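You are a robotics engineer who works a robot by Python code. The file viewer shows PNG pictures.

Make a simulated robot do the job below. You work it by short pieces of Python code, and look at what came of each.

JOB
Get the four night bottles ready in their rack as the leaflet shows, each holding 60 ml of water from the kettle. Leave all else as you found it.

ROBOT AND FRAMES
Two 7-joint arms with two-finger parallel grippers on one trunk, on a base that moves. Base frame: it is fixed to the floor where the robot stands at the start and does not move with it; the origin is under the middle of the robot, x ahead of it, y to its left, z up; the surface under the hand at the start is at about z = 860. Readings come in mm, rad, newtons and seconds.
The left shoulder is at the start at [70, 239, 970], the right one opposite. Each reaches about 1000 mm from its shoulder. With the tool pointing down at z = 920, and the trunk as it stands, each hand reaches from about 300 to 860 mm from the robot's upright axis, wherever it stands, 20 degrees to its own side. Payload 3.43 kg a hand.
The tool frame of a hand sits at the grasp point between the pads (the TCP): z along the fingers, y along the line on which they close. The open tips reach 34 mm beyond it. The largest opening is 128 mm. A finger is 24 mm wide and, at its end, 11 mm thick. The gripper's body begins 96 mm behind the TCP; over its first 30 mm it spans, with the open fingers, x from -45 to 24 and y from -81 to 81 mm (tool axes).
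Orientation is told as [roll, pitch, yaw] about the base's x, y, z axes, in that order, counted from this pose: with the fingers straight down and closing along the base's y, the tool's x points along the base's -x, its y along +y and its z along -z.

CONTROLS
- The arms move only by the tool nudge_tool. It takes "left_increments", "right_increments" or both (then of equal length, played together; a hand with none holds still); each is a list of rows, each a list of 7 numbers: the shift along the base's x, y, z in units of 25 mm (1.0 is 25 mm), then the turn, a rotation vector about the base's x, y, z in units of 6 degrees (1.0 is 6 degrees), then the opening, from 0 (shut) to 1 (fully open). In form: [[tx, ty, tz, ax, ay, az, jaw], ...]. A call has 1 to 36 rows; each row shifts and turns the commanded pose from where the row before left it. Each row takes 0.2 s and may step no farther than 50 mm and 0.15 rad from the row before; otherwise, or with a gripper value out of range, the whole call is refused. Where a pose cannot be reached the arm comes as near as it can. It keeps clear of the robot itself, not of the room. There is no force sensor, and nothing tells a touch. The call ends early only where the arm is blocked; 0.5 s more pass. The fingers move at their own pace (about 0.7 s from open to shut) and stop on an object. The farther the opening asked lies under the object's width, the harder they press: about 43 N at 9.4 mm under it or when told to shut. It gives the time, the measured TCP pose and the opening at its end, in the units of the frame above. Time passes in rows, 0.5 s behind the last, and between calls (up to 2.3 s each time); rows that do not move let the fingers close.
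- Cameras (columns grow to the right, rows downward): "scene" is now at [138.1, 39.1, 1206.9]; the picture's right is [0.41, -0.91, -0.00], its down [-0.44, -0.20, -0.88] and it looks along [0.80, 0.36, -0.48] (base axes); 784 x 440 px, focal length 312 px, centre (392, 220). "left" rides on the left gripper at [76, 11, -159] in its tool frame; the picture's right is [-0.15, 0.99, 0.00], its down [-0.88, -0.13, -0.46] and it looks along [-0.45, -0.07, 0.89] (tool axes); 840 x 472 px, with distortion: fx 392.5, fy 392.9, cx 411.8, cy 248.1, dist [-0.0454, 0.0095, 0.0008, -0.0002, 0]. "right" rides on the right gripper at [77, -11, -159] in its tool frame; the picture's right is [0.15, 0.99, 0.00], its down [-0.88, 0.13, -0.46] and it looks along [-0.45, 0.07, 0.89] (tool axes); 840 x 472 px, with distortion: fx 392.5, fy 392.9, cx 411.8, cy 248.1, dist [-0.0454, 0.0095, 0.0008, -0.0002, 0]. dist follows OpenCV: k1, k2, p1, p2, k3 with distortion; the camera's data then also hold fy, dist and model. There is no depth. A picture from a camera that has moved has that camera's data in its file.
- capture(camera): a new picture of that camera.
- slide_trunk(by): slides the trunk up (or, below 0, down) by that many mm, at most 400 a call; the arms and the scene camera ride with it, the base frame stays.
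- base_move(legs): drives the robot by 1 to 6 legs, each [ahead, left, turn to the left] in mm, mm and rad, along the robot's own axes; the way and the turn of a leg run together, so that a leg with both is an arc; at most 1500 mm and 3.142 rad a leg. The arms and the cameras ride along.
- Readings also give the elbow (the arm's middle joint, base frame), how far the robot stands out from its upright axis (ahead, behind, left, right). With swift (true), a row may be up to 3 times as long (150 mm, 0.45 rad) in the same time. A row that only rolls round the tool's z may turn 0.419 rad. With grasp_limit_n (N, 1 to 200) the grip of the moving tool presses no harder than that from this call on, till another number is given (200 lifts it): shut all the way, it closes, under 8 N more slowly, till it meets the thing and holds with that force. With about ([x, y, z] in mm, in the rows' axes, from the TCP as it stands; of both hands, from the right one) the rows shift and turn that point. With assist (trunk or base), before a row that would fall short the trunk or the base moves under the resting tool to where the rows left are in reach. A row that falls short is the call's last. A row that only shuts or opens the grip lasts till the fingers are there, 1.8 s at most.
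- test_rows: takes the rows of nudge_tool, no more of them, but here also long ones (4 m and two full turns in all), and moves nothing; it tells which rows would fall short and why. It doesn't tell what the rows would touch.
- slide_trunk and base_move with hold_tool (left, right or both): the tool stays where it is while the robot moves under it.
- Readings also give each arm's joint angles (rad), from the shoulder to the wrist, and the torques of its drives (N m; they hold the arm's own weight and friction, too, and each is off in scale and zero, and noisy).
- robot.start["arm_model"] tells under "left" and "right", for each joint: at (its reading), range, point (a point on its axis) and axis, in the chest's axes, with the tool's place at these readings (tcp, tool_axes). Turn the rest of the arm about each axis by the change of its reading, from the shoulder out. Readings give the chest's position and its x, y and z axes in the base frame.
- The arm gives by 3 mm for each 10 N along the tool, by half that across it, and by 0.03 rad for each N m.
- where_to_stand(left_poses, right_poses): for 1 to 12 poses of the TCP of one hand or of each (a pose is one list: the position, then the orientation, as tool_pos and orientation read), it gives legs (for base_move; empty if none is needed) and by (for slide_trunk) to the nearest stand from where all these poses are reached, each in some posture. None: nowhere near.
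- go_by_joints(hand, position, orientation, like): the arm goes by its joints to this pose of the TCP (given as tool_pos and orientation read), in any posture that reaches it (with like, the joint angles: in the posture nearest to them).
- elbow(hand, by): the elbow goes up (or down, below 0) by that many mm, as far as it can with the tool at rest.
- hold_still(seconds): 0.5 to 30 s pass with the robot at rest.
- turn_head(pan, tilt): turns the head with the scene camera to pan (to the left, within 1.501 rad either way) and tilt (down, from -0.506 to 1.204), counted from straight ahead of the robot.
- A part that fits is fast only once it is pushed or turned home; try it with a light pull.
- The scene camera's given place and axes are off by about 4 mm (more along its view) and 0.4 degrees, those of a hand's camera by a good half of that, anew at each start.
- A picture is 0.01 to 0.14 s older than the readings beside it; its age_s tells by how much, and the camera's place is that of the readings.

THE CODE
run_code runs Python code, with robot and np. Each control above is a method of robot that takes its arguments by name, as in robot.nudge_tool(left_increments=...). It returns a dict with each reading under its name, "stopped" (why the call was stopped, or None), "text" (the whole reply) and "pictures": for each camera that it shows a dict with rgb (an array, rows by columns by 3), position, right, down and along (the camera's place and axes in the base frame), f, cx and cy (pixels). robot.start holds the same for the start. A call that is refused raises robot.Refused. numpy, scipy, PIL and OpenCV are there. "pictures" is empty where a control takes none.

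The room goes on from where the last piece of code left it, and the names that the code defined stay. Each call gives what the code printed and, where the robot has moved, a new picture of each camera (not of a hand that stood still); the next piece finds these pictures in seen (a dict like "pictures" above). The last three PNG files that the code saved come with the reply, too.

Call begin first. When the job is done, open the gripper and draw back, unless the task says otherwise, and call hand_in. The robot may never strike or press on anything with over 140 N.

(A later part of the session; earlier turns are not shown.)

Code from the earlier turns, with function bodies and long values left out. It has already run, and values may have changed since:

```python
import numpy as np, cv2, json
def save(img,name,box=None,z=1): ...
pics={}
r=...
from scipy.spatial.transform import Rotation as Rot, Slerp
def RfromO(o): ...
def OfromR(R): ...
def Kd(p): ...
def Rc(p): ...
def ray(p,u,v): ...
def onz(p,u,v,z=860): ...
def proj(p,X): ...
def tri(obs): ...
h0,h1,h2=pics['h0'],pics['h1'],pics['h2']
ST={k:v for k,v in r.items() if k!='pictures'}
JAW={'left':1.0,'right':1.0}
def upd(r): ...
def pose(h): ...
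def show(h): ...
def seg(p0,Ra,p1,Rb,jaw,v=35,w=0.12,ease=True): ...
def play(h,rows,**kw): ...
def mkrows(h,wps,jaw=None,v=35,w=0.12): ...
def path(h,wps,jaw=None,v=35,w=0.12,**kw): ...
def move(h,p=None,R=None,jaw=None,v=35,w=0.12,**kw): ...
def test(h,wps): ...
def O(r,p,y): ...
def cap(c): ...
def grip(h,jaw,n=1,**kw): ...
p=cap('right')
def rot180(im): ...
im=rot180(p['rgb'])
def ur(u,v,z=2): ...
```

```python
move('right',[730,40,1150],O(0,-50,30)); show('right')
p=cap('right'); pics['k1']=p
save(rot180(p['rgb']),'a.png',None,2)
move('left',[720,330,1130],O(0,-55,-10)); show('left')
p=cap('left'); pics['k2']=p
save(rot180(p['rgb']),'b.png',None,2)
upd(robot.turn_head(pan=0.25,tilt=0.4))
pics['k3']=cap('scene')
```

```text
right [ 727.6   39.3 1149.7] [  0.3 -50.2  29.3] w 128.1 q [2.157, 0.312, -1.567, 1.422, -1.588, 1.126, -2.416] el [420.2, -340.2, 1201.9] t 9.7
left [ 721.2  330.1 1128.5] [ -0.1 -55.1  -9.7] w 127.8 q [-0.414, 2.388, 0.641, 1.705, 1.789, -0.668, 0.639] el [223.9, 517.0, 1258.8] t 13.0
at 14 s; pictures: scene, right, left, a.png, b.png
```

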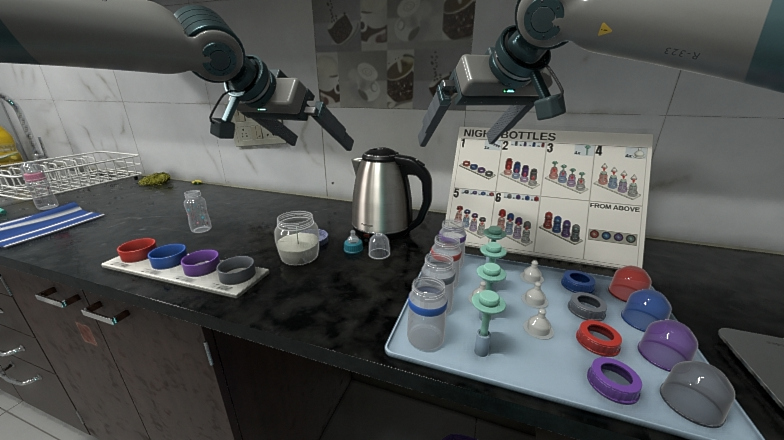

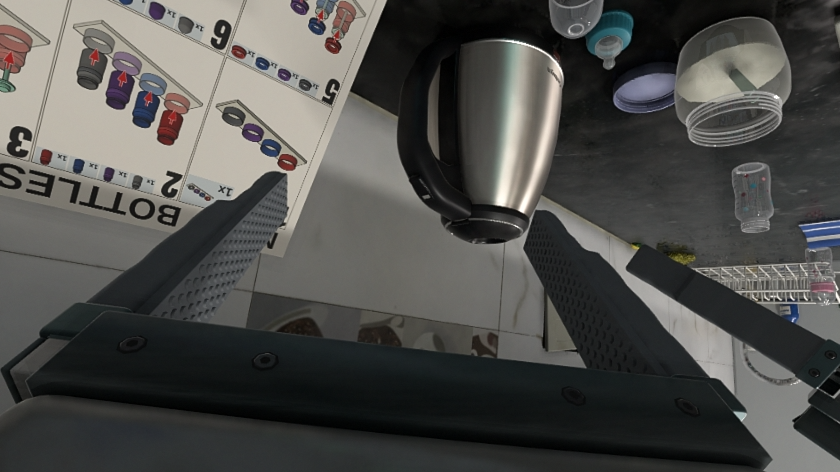

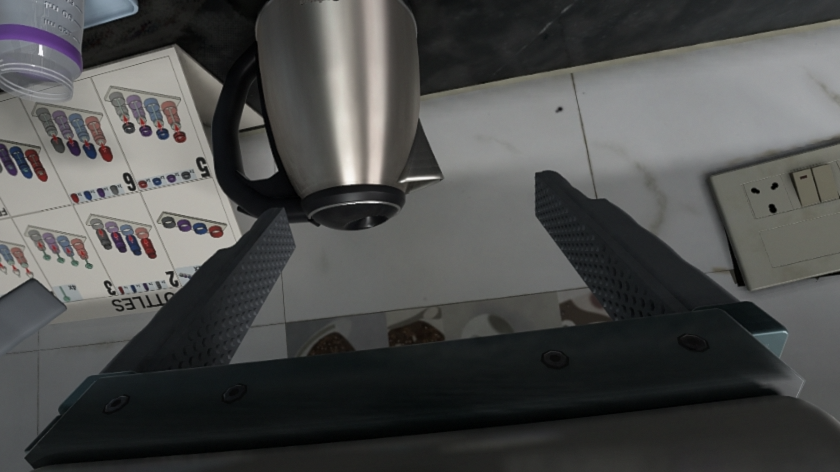

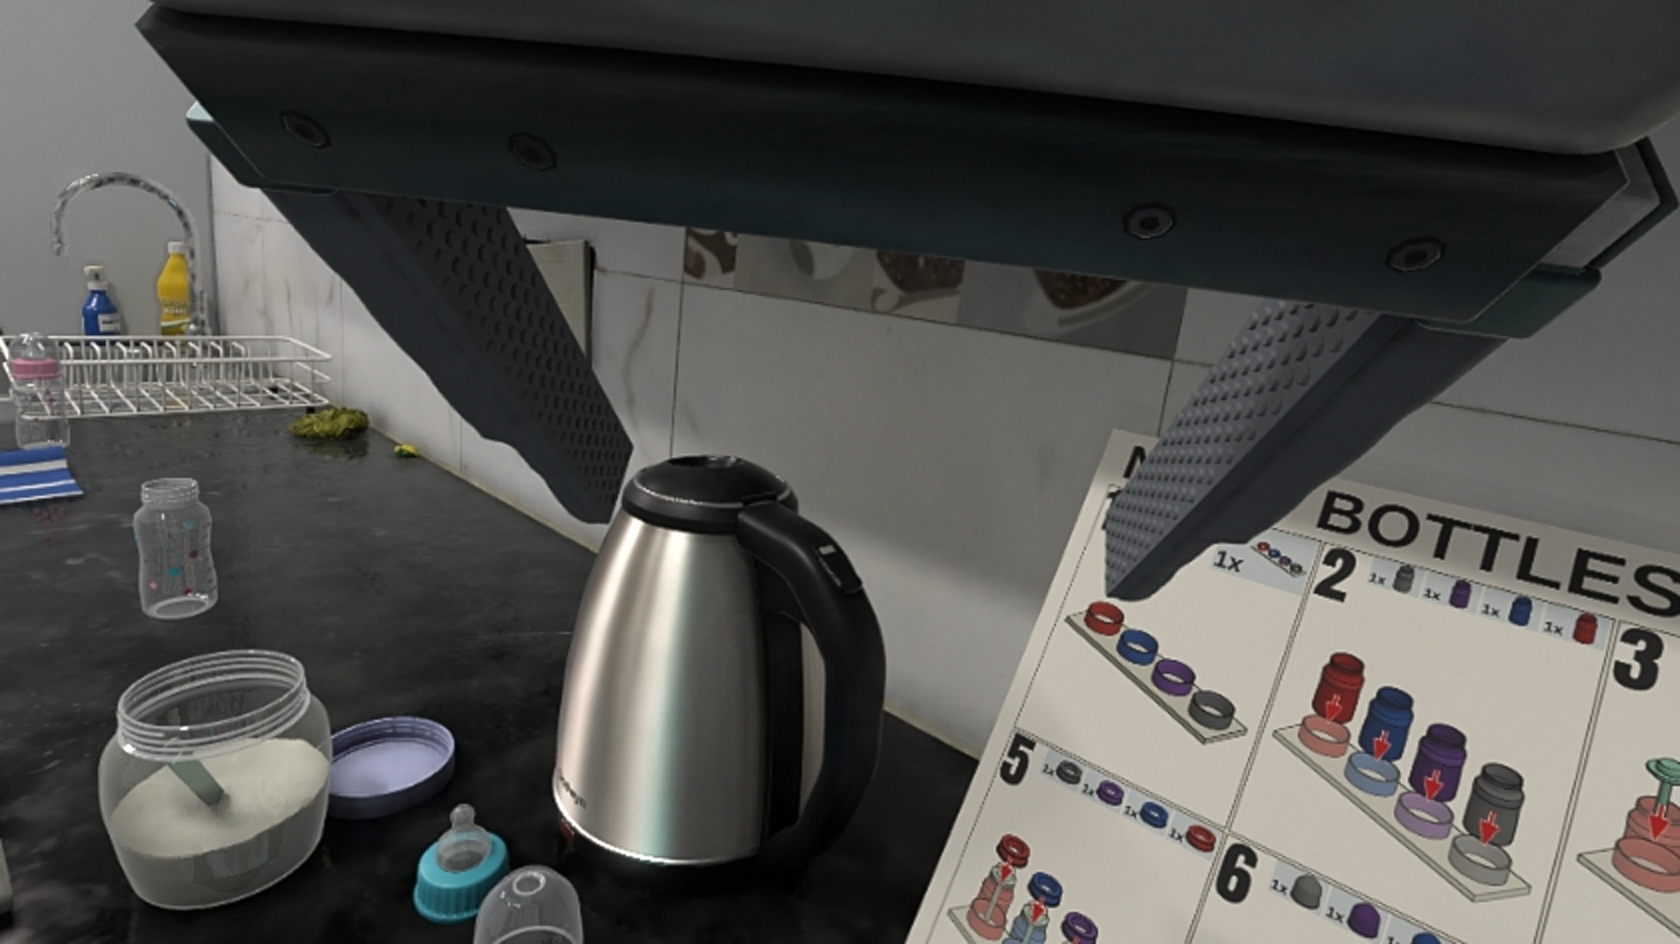

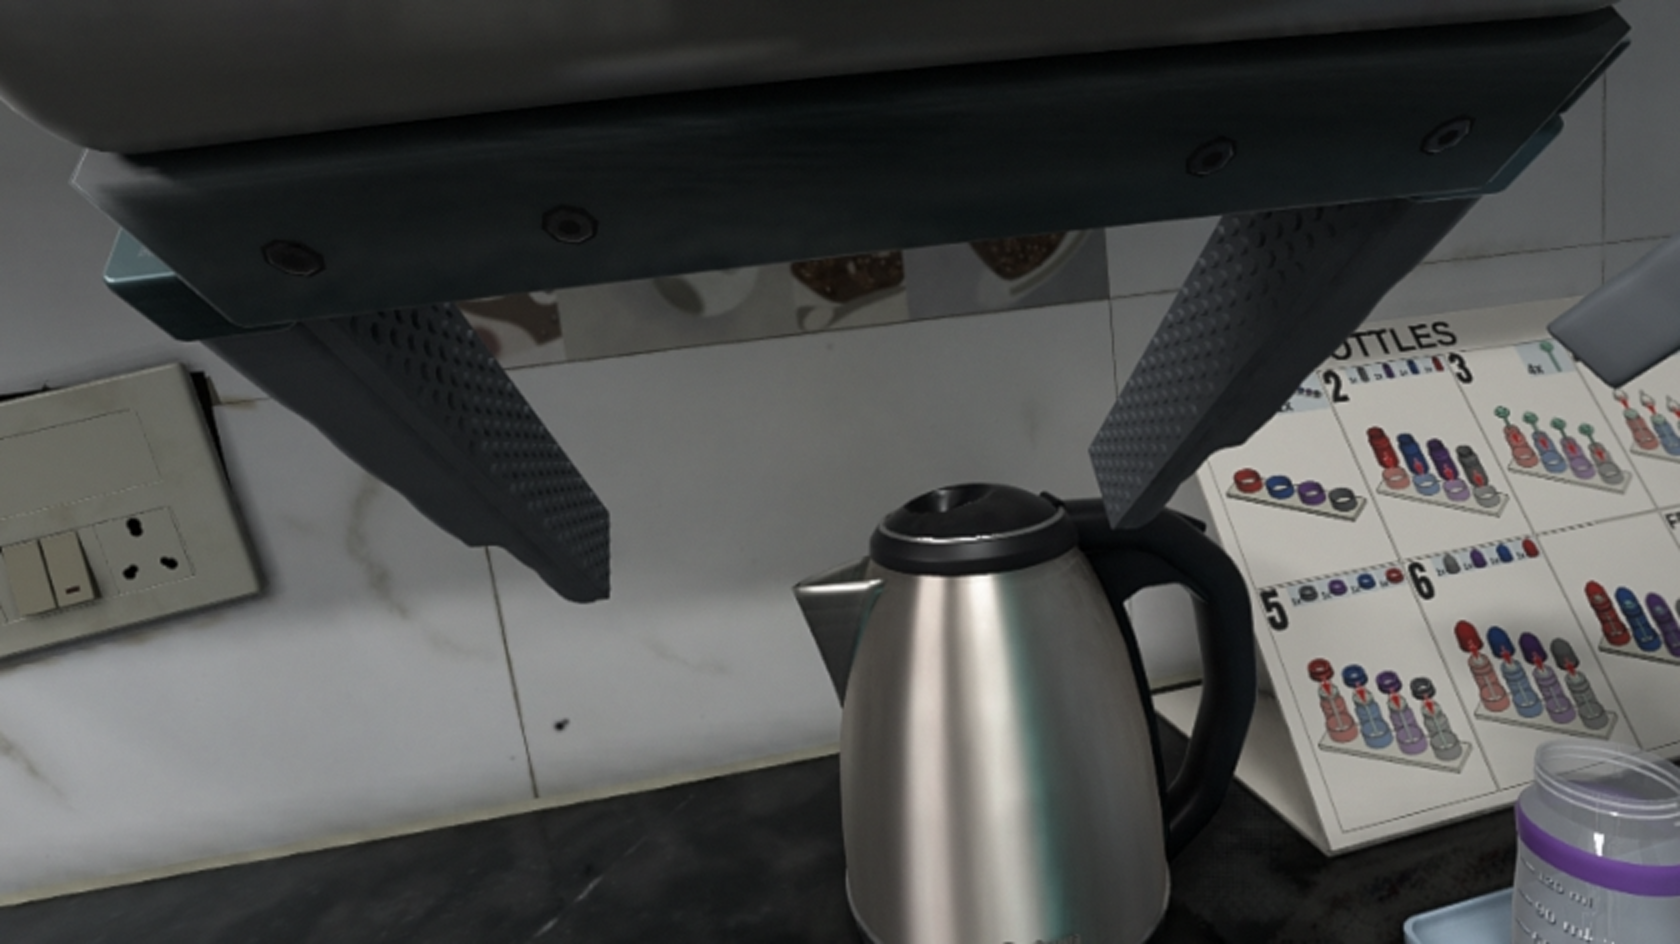

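```python
def gam(im,g=0.55): return (255*(im/255.)**g).astype(np.uint8)
move('right',[640,-60,1180],O(0,-30,20))
move('left',[860,270,1190],O(0,-10,0)); show('left')
p=cap('left'); pics['k4']=p
save(gam(rot180(p['rgb'])),'a.png',None,2)
save(gam(pics['k3']['rgb']),'b.png',(320,130,470,270),7)
```

```text
left [ 780.8  304.8 1156.2] [ -1.2 -35.4  -4.9] w 127.8 q [-0.922, 2.553, 1.443, 1.086, 1.707, -1.454, 0.415] el [368.1, 449.7, 1194.1] t 17.5
at 18 s; pictures: scene, right, left, a.png, b.png
```

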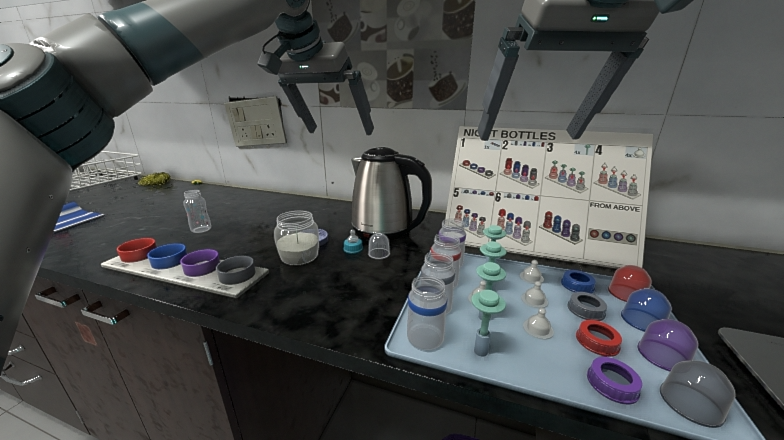

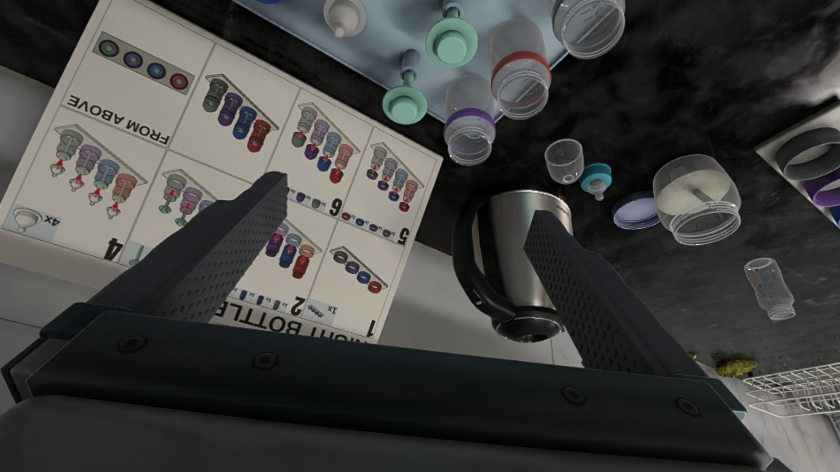

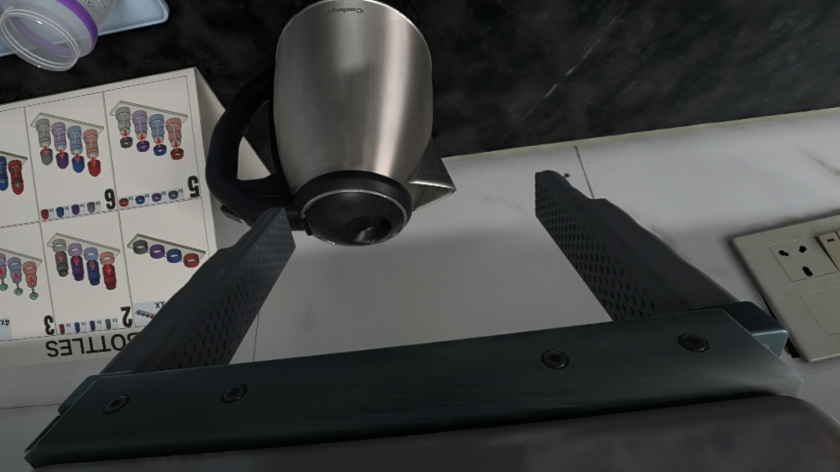

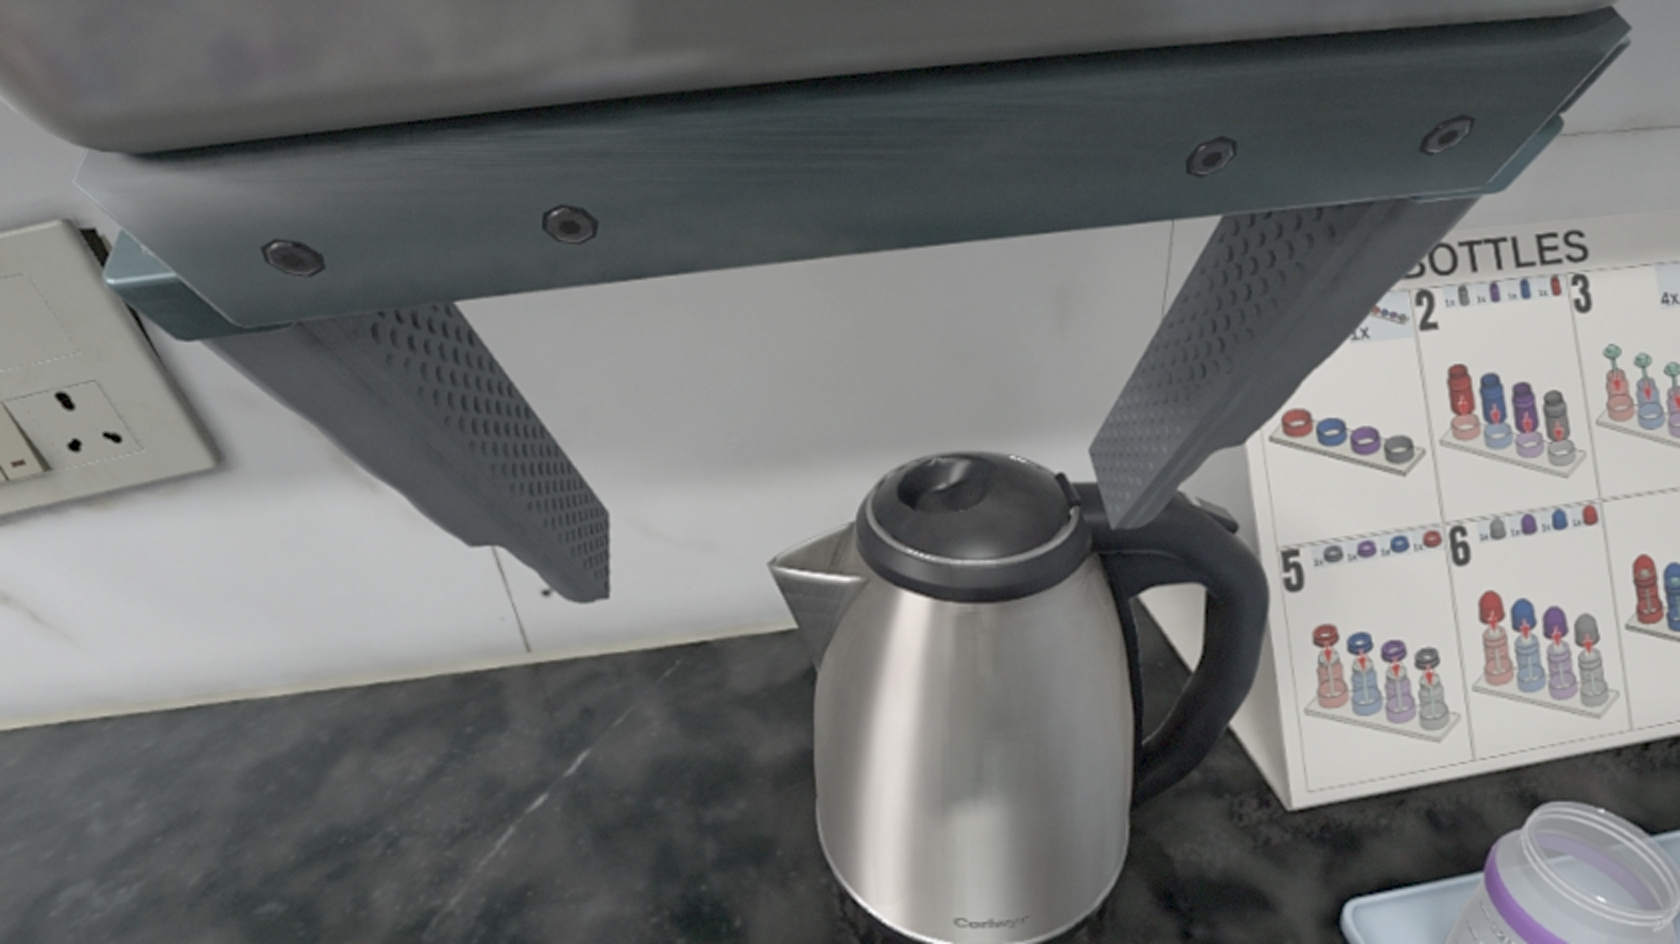

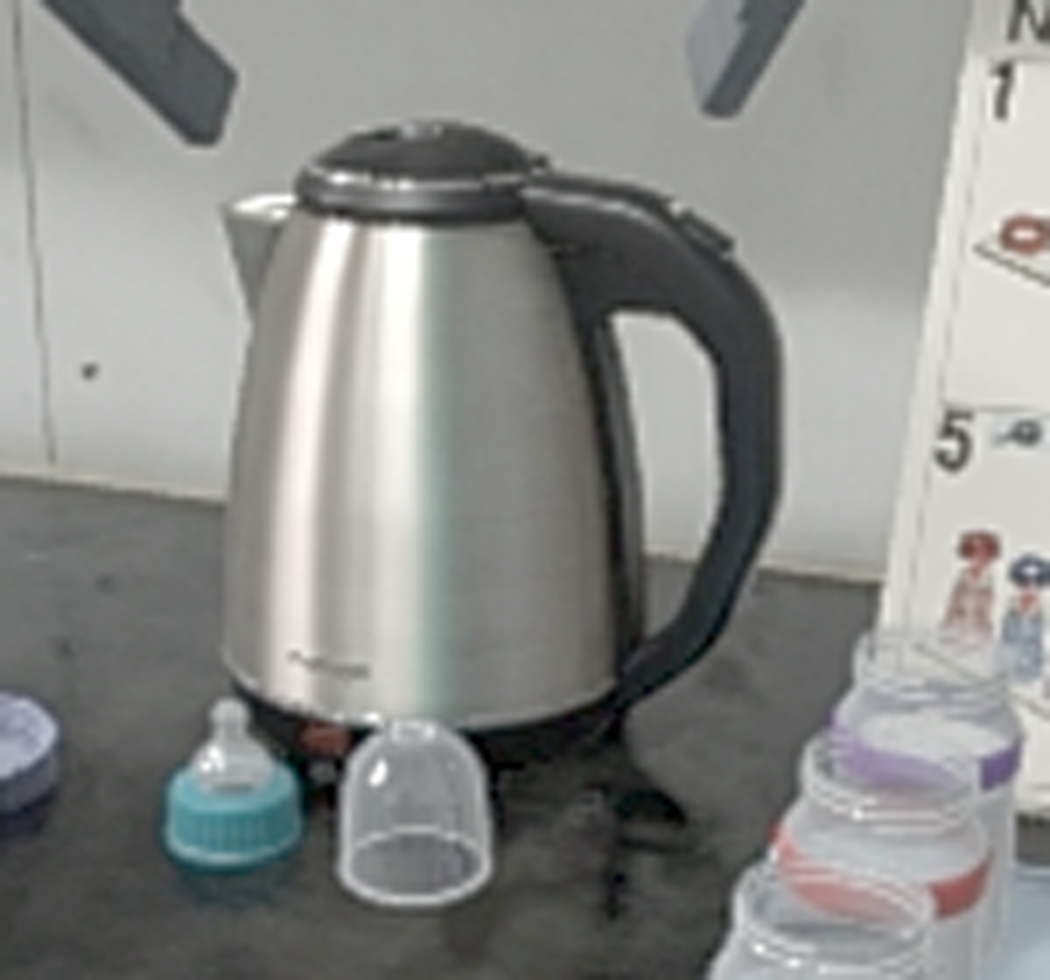

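```python
print(ST['text'][:200])
k1,k2,k3,k4=[pics[k] for k in('k1','k2','k3','k4')]
pics['k5']=seen['right']
def z3(u,v): return 320+(u+0.5)/7-0.5,130+(v+0.5)/7-0.5
def ur(u,v,z=2): return 839-((u+0.5)/z-0.5),471-((v+0.5)/z-0.5)
print('spout',tri([(k2,*ur(795,588)),(k4,*ur(770,565)),(k3,*z3(224,208))]))
print('switch mark',tri([(k1,*ur(827,551)),(k3,*z3(678,208))]))
print('switch end',tri([(k1,*ur(858,590)),(k3,*z3(733,248)),(k2,*ur(1204,525)),(k4,*ur(1238,527))]))
print('lid hinge',tri([(k1,*ur(760,497)),(k3,*z3(540,162)),(k2,*ur(1050,498)),(k4,*ur(1066,487))]))
print('lamp',tri([(k1,*ur(567,832)),(k3,*z3(324,738))]))
print('lid ring centre',tri([(k1,*ur(709,484)),(k3,*z3(418,168)),(k2,*ur(972,519)),(k4,*ur(972,509))]))
```

```text
clock: 17.5
left_tool_pos: [780.8, 304.8, 1156.2]
left_orientation: [-0.021, -0.617, -0.085]
left_grip_width: 127.8
left_joint angles: [-0.922, 2.553, 1.443, 1.086, 1.707, -1.454, 0.415]
left_joint to
spout (array([ 900.9,  323.1, 1045.2]), [0.9, 2.6, 2.1])
switch mark (array([ 883.6,  151.2, 1055.6]), [1.4, 1.4])
switch end (array([ 868.7,  125.6, 1046.5]), [3.9, 4.6, 1.2, 1.7])
lid hinge (array([ 884.5,  198.5, 1069.8]), [1.3, 2.3, 1.1, 1.3])
lamp (array([818.9, 263. , 869.7]), [2.3, 2.3])
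lid ring centre (array([ 886.1,  239.6, 1066.1]), [3.2, 5.6, 1.5, 2.1])
at 18 s; pictures: none, as the robot has not moved
```

```python
print(ST['text'][-500:])
def path(h,wps,jaw=None,v=35,w=0.12,**kw):
    rows=mkrows(h,wps,jaw,v,w)
    p0,_=pose(h); goal=p0+25*np.sum(np.array(rows)[:,:3],0)
    r=play(h,rows,**kw)
    e=np.linalg.norm(pose(h)[0]-goal)
    if e>5 and 'about' not in kw: print('!! off goal by %.1f'%e, r['text'].split('head pan')[-1][:400])
    return r
path('left',[([600,450,1150],O(0,-20,0))])
upd(robot.slide_trunk(by=150)); show('left'); show('right')
CAMT={'left':np.array([76,11,-159.]),'right':np.array([77,-11,-159.])}
def lookpose(h,target,Rt,dist,ang=12):
    # target lies 'dist' from the camera, 'ang' deg off the tool's z toward -x
    d=np.array([-np.sin(np.radians(ang)),0,np.cos(np.radians(ang))])
    return np.array(target,float)-Rt@(CAMT[h]+d*dist)
L=np.array([905,-140,980.])
def Rz_tool(R,a): return R@Rot.from_euler('z',a,degrees=True).as_matrix()
views=[(O(0,-45,-5),400),(O(0,-45,25),380),(O(0,-45,-35),380),(O(0,-10,-5),420),(Rz_tool(O(0,-50,-5),50),380),(Rz_tool(O(0,-50,-5),-50),380),(Rz_tool(O(0,-40,-5),-90),400),(O(0,-60,-5),340)]
for Rt,d in views:
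    q=lookpose('right',L,Rt,d); tip=q+Rt[:,2]*34
    print(q,'tip dist to leaflet',np.dot(tip-L,[-0.85,0.07,0.52]).round())
test('right',[(lookpose('right',L,Rt,d),Rt) for Rt,d in views])
```

```text
les: [2.302, 0.384, -1.546, 1.395, -1.29, 1.573, -2.416]
right_joint torques: [29.9, -2.59, 8.39, -2.28, -0.19, -0.35, -0.01]
right_elbow: [374.7, -372.4, 1244.1]
left joints allow a turn about the tool's z of: [3.316, -2.618]
trunk travel left (down, up): [-450.0, 490.0]
robot x, y, heading: [-1.3, 0.4, 0.002]
stands out: [816.0, 299.0, 527.0, 442.0]
chest position: [3.8, 0.8, 969.2]
chest axes: [[1.0, 0.0001, -0.0042], [-0.0001, 1.0, -0.0006], [0.0042, 0.0006, 1.0]]
head pan, tilt: [0.25, 0.4]
left [ 601.6  449.1 1301.2] [  0.  -20.1  -0.1] w 127.8 q [-0.648, 2.238, 1.258, 1.363, 1.878, -1.784, 0.436] el [252.7, 553.7, 1345.7] t 22.1
right [ 641.1  -61.3 1327.8] [ -0.3 -29.8  20.1] w 128.1 q [2.306, 0.384, -1.559, 1.393, -1.285, 1.566, -2.421] el [371.6, -372.4, 1394.2] t 22.1
[ 738.  -114.3 1139.9] tip dist to leaflet 194.0
[ 762.8 -194.2 1129. ] tip dist to leaflet 164.0
[ 786.9  -43.9 1129. ] tip dist to leaflet 154.0
[ 852.3 -124.3 1226.2] tip dist to leaflet 151.0
[ 748.  -117.6 1122.2] tip dist to leaflet 175.0
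[ 736.9 -119.7 1109.3] tip dist to leaflet 178.0
[ 747.3 -132.4 1150.9] tip dist to leaflet 191.0
[ 759.4 -116.2 1072.2] tip dist to leaflet 139.0
right hand would fall short: row 4, 5, 7, 8 (row 4: the arm is stretched; short by 40.0 mm and 0.227 rad; another posture of the arm reaches the last pose; with assist the robot looks for a place from which the rows are in reach)
at 22 s; pictures: scene, right, left
```

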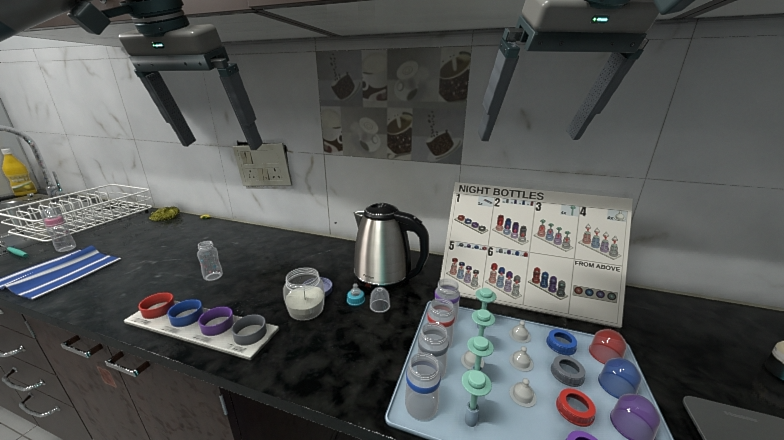

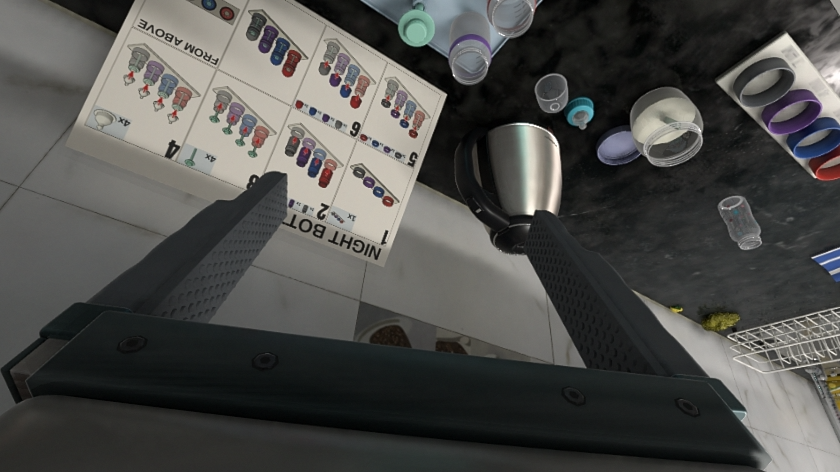

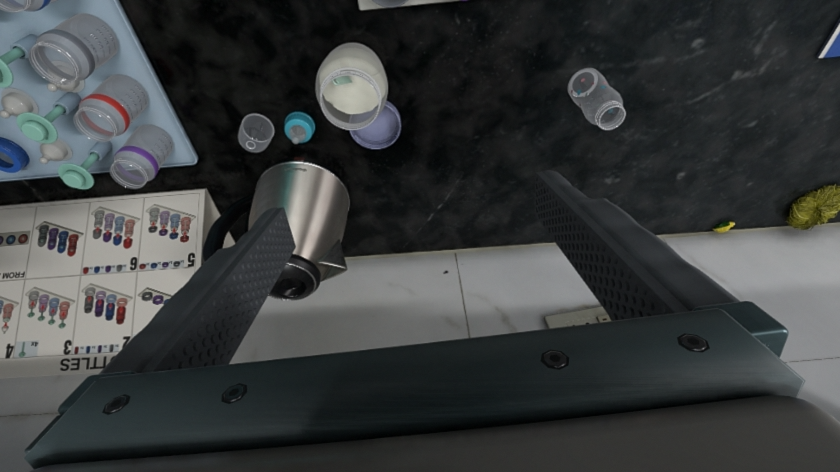

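```python
upd(robot.turn_head(pan=0.15,tilt=-0.1)); c1=cap('scene'); save(gam(c1['rgb'],0.7),'a.png',None,2)
upd(robot.slide_trunk(by=-150)); c2=cap('scene'); save(gam(c2['rgb'],0.7),'b.png',None,2)
print(c1['position'],c2['position'])
```

```text
[ 142.6   15.  1411.2] [ 141.7   14.7 1262.6]
at 26 s; pictures: scene, right, left, a.png, b.png
```

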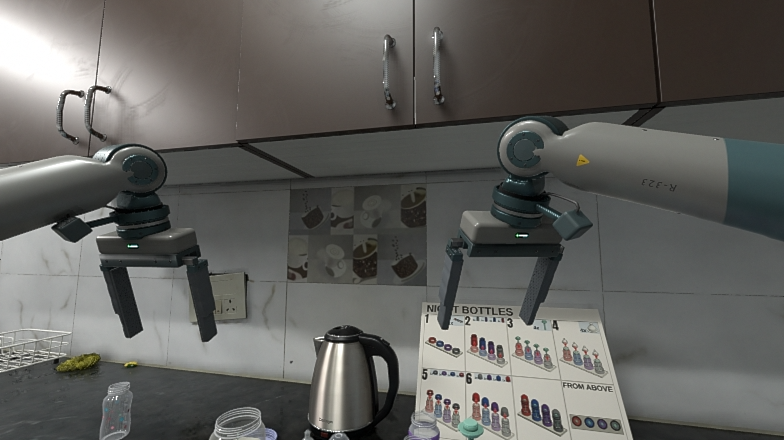

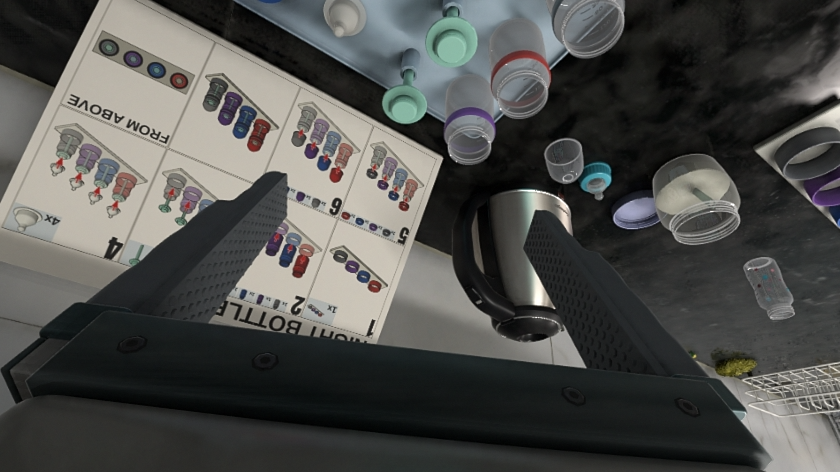

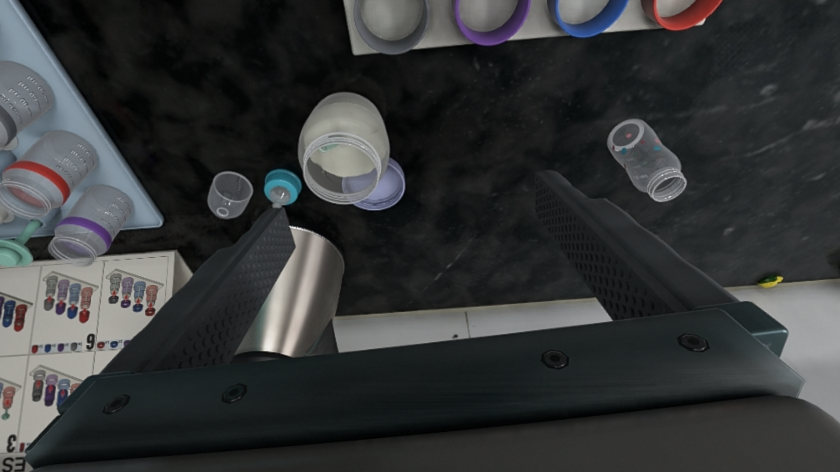

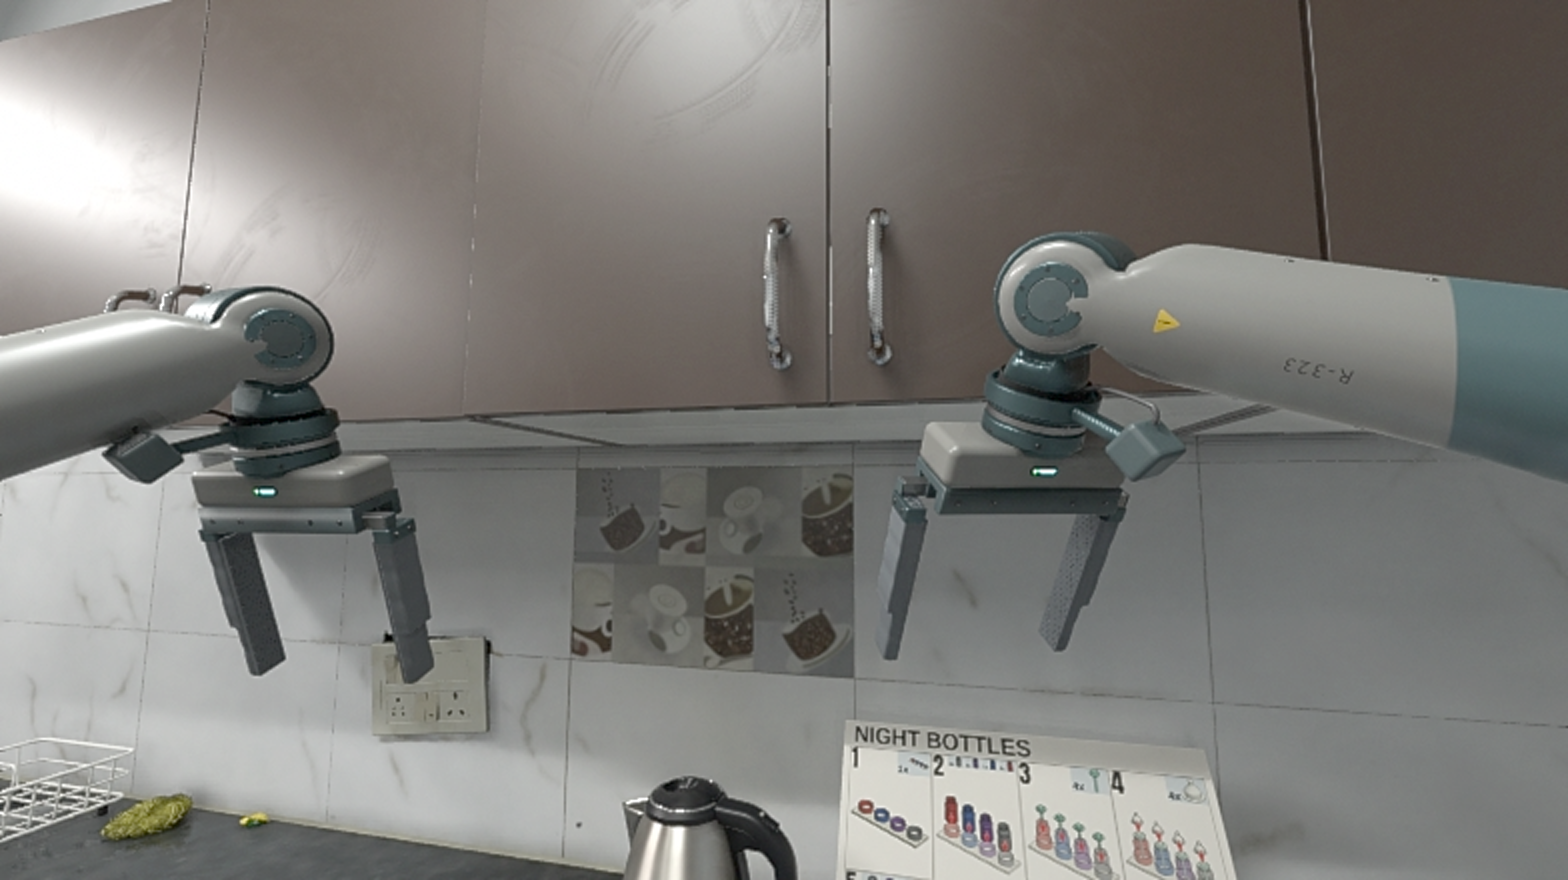

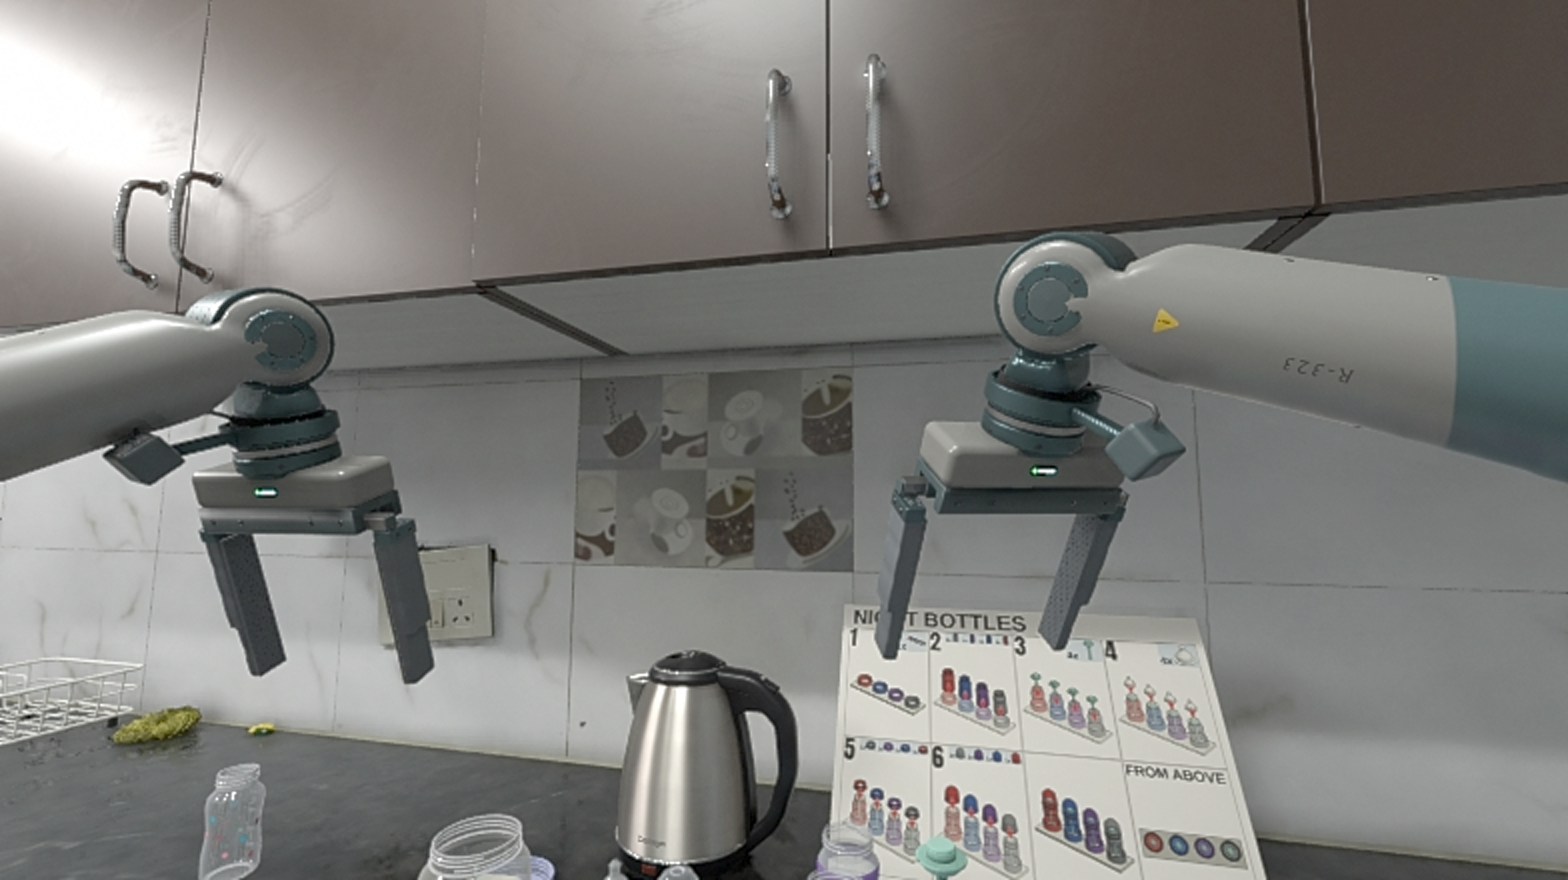

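```python
print(tri([(c1,829/2,403/2),(c2,831/2,252/2)]))
print(tri([(c1,466/2,416/2),(c2,473/2,283/2)]))
print(tri([(c1,780/2,358/2),(c2,782/2,209/2)]))
print('wall',tri([(c1,855/2,678/2),(c2,853/2,571/2)]),tri([(c1,571/2,659/2),(c2,574/2,563/2)]))
AM=robot.start['arm_model']
def fk(h,q=None):
    m=AM[h]; q=ST[h+'_joint angles'] if q is None else q
    T=np.eye(4); pts=[]; axs=[]
    for i in range(7):
        a=np.array(m['axis'][i]); a/=np.linalg.norm(a); c=np.array(m['point'][i])
        pts.append(T[:3,:3]@c+T[:3,3]); axs.append(T[:3,:3]@a)
        Rj=Rot.from_rotvec(a*(q[i]-m['at'][i])).as_matrix()
        Tj=np.eye(4);Tj[:3,:3]=Rj;Tj[:3,3]=c-Rj@c; T=T@Tj
    tcp=T[:3,:3]@np.array(m['tcp'])+T[:3,3]; Rt=T[:3,:3]@np.array(m['tool_axes']).T
    C=np.array(ST['chest axes']).T; c0=np.array(ST['chest position'])
    return [C@p+c0 for p in pts],[C@a for a in axs],C@tcp+c0,C@Rt
for h in('left','right'):
    pts,axs,t,Rt=fk(h); print(np.array(pts),t,pose(h)[0])
```

```text
(array([ 726.8,   59.4, 1502. ]), [1.6, 1.6])
(array([ 751.1,  455.5, 1500.6]), [0.1, 0.1])
(array([ 719. ,  105.8, 1545.2]), [1.0, 1.0])
wall (array([1052.2,   53. , 1160.8]), [0.5, 0.5]) (array([1084.9,  496.2, 1161.9]), [0.1, 0.1])
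[[  70.4  163.6  971.3]
 [  70.4  239.7  971.3]
 [ 118.5  340.9 1034.4]
 [ 253.4  557.6 1195.1]
 [ 342.1  542.2 1262.5]
 [ 515.5  447.5 1378.3]
 [ 534.5  447.6 1326.7]] [ 597.2  447.5 1156.9] [ 600.5  447.8 1152.6]
[[  70.4 -163.   971.3]
 [  70.4 -239.1  971.4]
 [ 158.5 -287.3 1051.5]
 [ 373.  -369.3 1247.1]
 [ 435.3 -295.7 1305.3]
 [ 524.1 -102.3 1389.3]
 [ 550.   -93.  1341.7]] [ 635.3  -62.6 1185. ] [ 639.2  -60.9 1180.3]
at 26 s; pictures: none, as the robot has not moved
```

```python
upd(robot.slide_trunk(by=80))
cal={'right':[],'left':[],'scene':[]}
def reach_ok(h,wps):
    import io,contextlib
    with contextlib.redirect_stdout(io.StringIO()):
        t=test(h,wps)
    return 'every row is in reach' in t['text']
views=[(O(0,-45,25),380),(O(0,-45,-5),400),(O(0,-45,-35),380),(O(0,-25,-5),380),(Rz_tool(O(0,-50,-5),45),380),(Rz_tool(O(0,-50,-5),-50),380),(Rz_tool(O(0,-45,-5),-85),400),(O(0,-55,-5),350),(O(0,-45,-5),480)]
for Rt,d in views:
    q=lookpose('right',L,Rt,d)
    if reach_ok('right',[(q,Rt)]):
        move('right',q,Rt); upd(robot.hold_still(seconds=0.5)); cal['right'].append(cap('right')); show('right')
    else: print('skip',q)
def sheet(ps,name,cols=3,z=0.6):
    ims=[cv2.resize(p['rgb'] if isinstance(p,dict) else p,None,fx=z,fy=z,interpolation=cv2.INTER_AREA if z<1 else cv2.INTER_CUBIC) for p in ps]
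    while len(ims)%cols: ims.append(np.zeros_like(ims[0]))
    save(np.vstack([np.hstack(ims[i:i+cols]) for i in range(0,len(ims),cols)]),name)
sheet(cal['right'],'a.png')
```

```text
right [ 762.3 -193.  1128.8] [  0.2 -44.7  24.9] w 128.1 q [2.021, 0.716, -1.595, 1.562, -1.574, 1.131, -2.655] el [378.3, -493.4, 1199.7] t 30.4
right [ 737.1 -114.7 1139.7] [ -0.2 -45.4  -4.9] w 128.1 q [2.154, 0.45, -1.724, 1.634, -1.803, 1.401, -1.854] el [405.1, -398.2, 1266.8] t 33.2
right [ 788.5  -42.3 1131. ] [ -0.2 -44.9 -35. ] w 128.1 q [2.1, 0.019, -1.813, 1.07, -1.791, 1.649, -1.585] el [442.4, -214.9, 1261.1] t 35.6
right [ 813.5 -123.8 1170.6] [  0.4 -24.9  -5. ] w 128.1 q [2.073, 0.175, -1.62, 0.78, -1.524, 1.609, -2.457] el [445.0, -280.1, 1258.2] t 38.6
right [ 748.3 -115.8 1120.8] [ 40.1 -33.  -62.4] w 128.1 q [2.082, 0.471, -1.691, 1.698, -1.958, 1.405, -1.004] el [418.8, -403.4, 1238.7] t 41.5
right [ 736.6 -119.7 1110.8] [-42.3 -29.6  56.3] w 128.1 q [2.208, 0.464, -1.887, 1.754, -1.89, 1.274, -2.567] el [395.0, -406.0, 1279.6] t 45.4
skip [ 732.8 -130.1 1136.1]
right [ 759.1 -116.5 1088.8] [ -0.4 -55.1  -4.4] w 128.1 q [2.079, 0.476, -1.805, 1.768, -2.093, 1.314, -1.667] el [418.8, -408.3, 1235.8] t 48.2
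right [ 672.1 -108.8 1180.5] [  0.2 -45.1  -5.2] w 128.1 q [2.248, 0.476, -1.669, 1.754, -1.712, 1.499, -1.785] el [379.0, -406.5, 1293.4] t 50.2
at 50 s; pictures: scene, right, left, a.png
```

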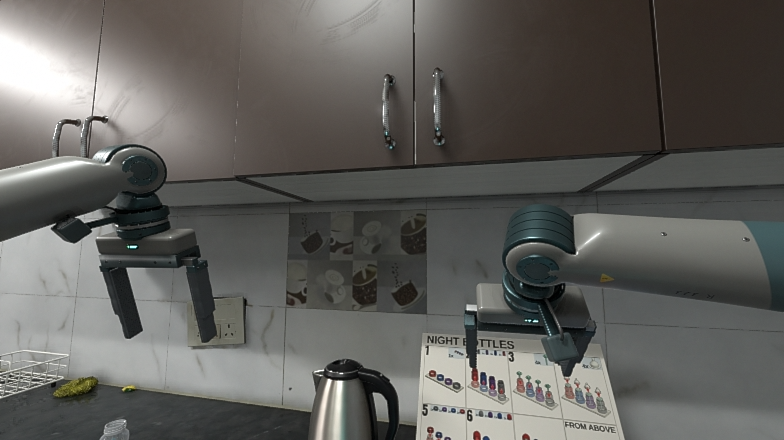

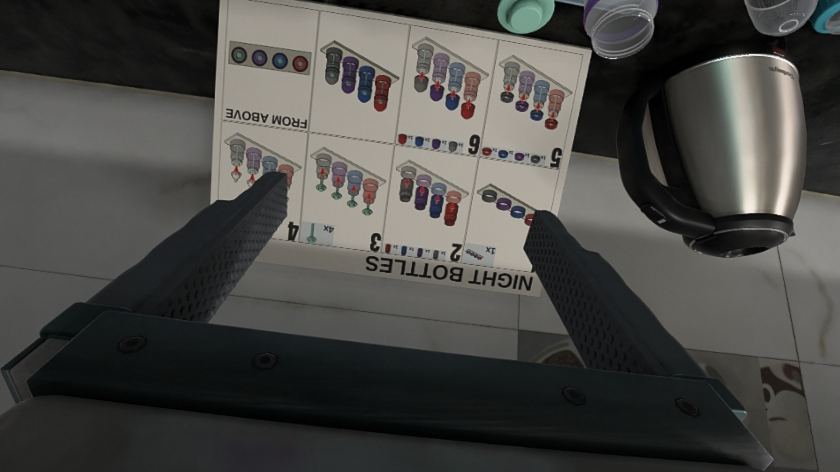

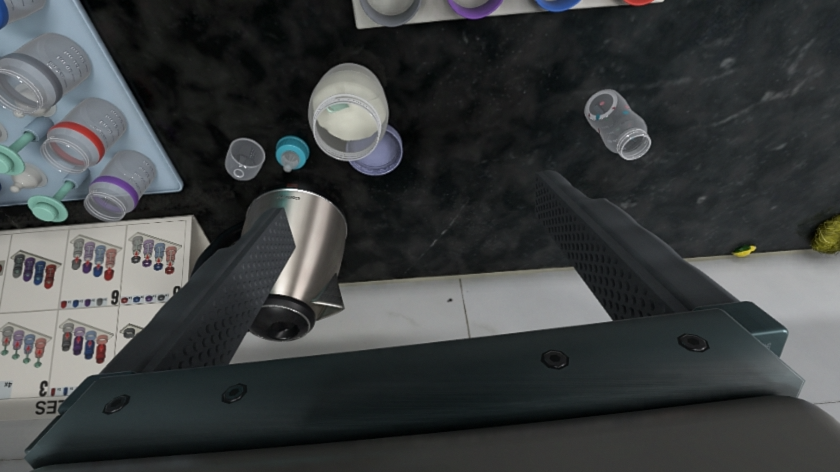

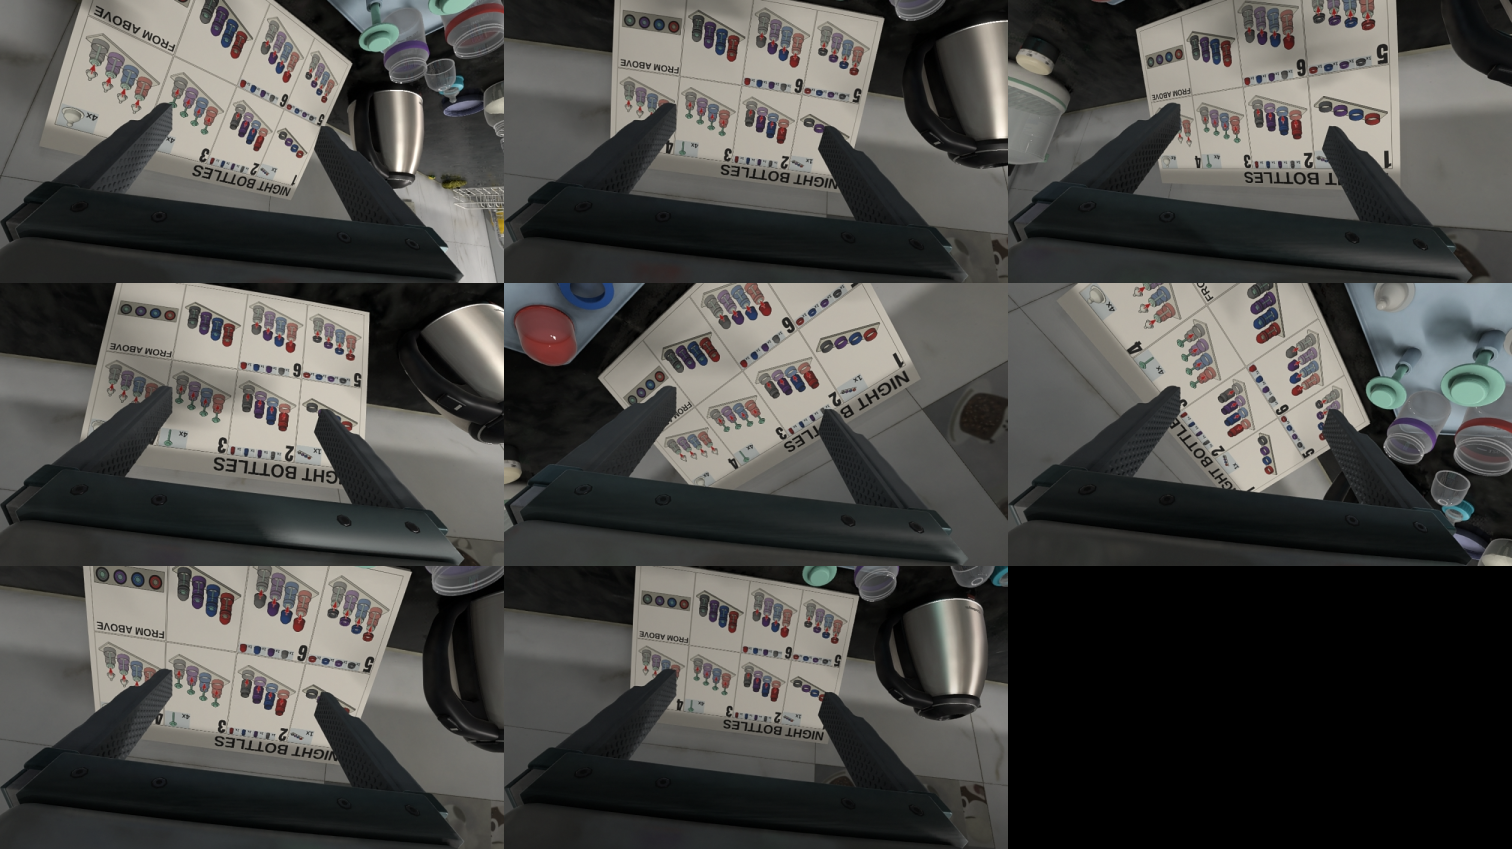

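```python
move('right',[540,-380,1130],O(0,-10,-5)); upd(robot.hold_still(seconds=0.5)); pics['sc0']=cap('right')
for pan,tilt in[(-0.2,0.35),(0.3,0.5),(-0.6,0.55),(0.1,0.1),(-0.3,0.75)]:
    upd(robot.turn_head(pan=pan,tilt=tilt)); upd(robot.hold_still(seconds=0.5)); cal['scene'].append(cap('scene'))
upd(robot.turn_head(pan=0.0,tilt=0.45))
L2=np.array([915,-60,990.])
views=[(O(0,-50,-55),430),(O(0,-45,-35),400),(O(0,-45,-15),430),(O(0,-30,-30),420),(Rz_tool(O(0,-50,-35),45),420),(Rz_tool(O(0,-50,-35),-50),420),(O(0,-55,-25),370),(O(0,-45,-35),520)]
for Rt,d in views:
    q=lookpose('left',L2,Rt,d)
    if q[2]>1110 and q[0]<790 and reach_ok('left',[(q,Rt)]):
        move('left',q,Rt); upd(robot.hold_still(seconds=0.5)); cal['left'].append(cap('left')); show('left')
    else: print('skip',q)
sheet(cal['left'],'a.png')
```

```text
skip [ 786.1  104.9 1147.9]
skip [ 770.    28.1 1149.2]
skip [ 724.3  -20.3 1165.5]
skip [ 792.    -1.7 1202.4]
skip [ 748.8   56.7 1139.8]
skip [ 748.6   37.3 1152.7]
skip [ 759.2    0.5 1105.6]
left [ 689.1   85.5 1218.2] [ -0.1 -45.1 -35.1] w 127.8 q [-0.962, 2.557, 1.578, 1.587, 1.74, -1.183, 0.492] el [379.4, 447.6, 1264.6] t 69.4
at 69 s; pictures: scene, right, left, a.png
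```

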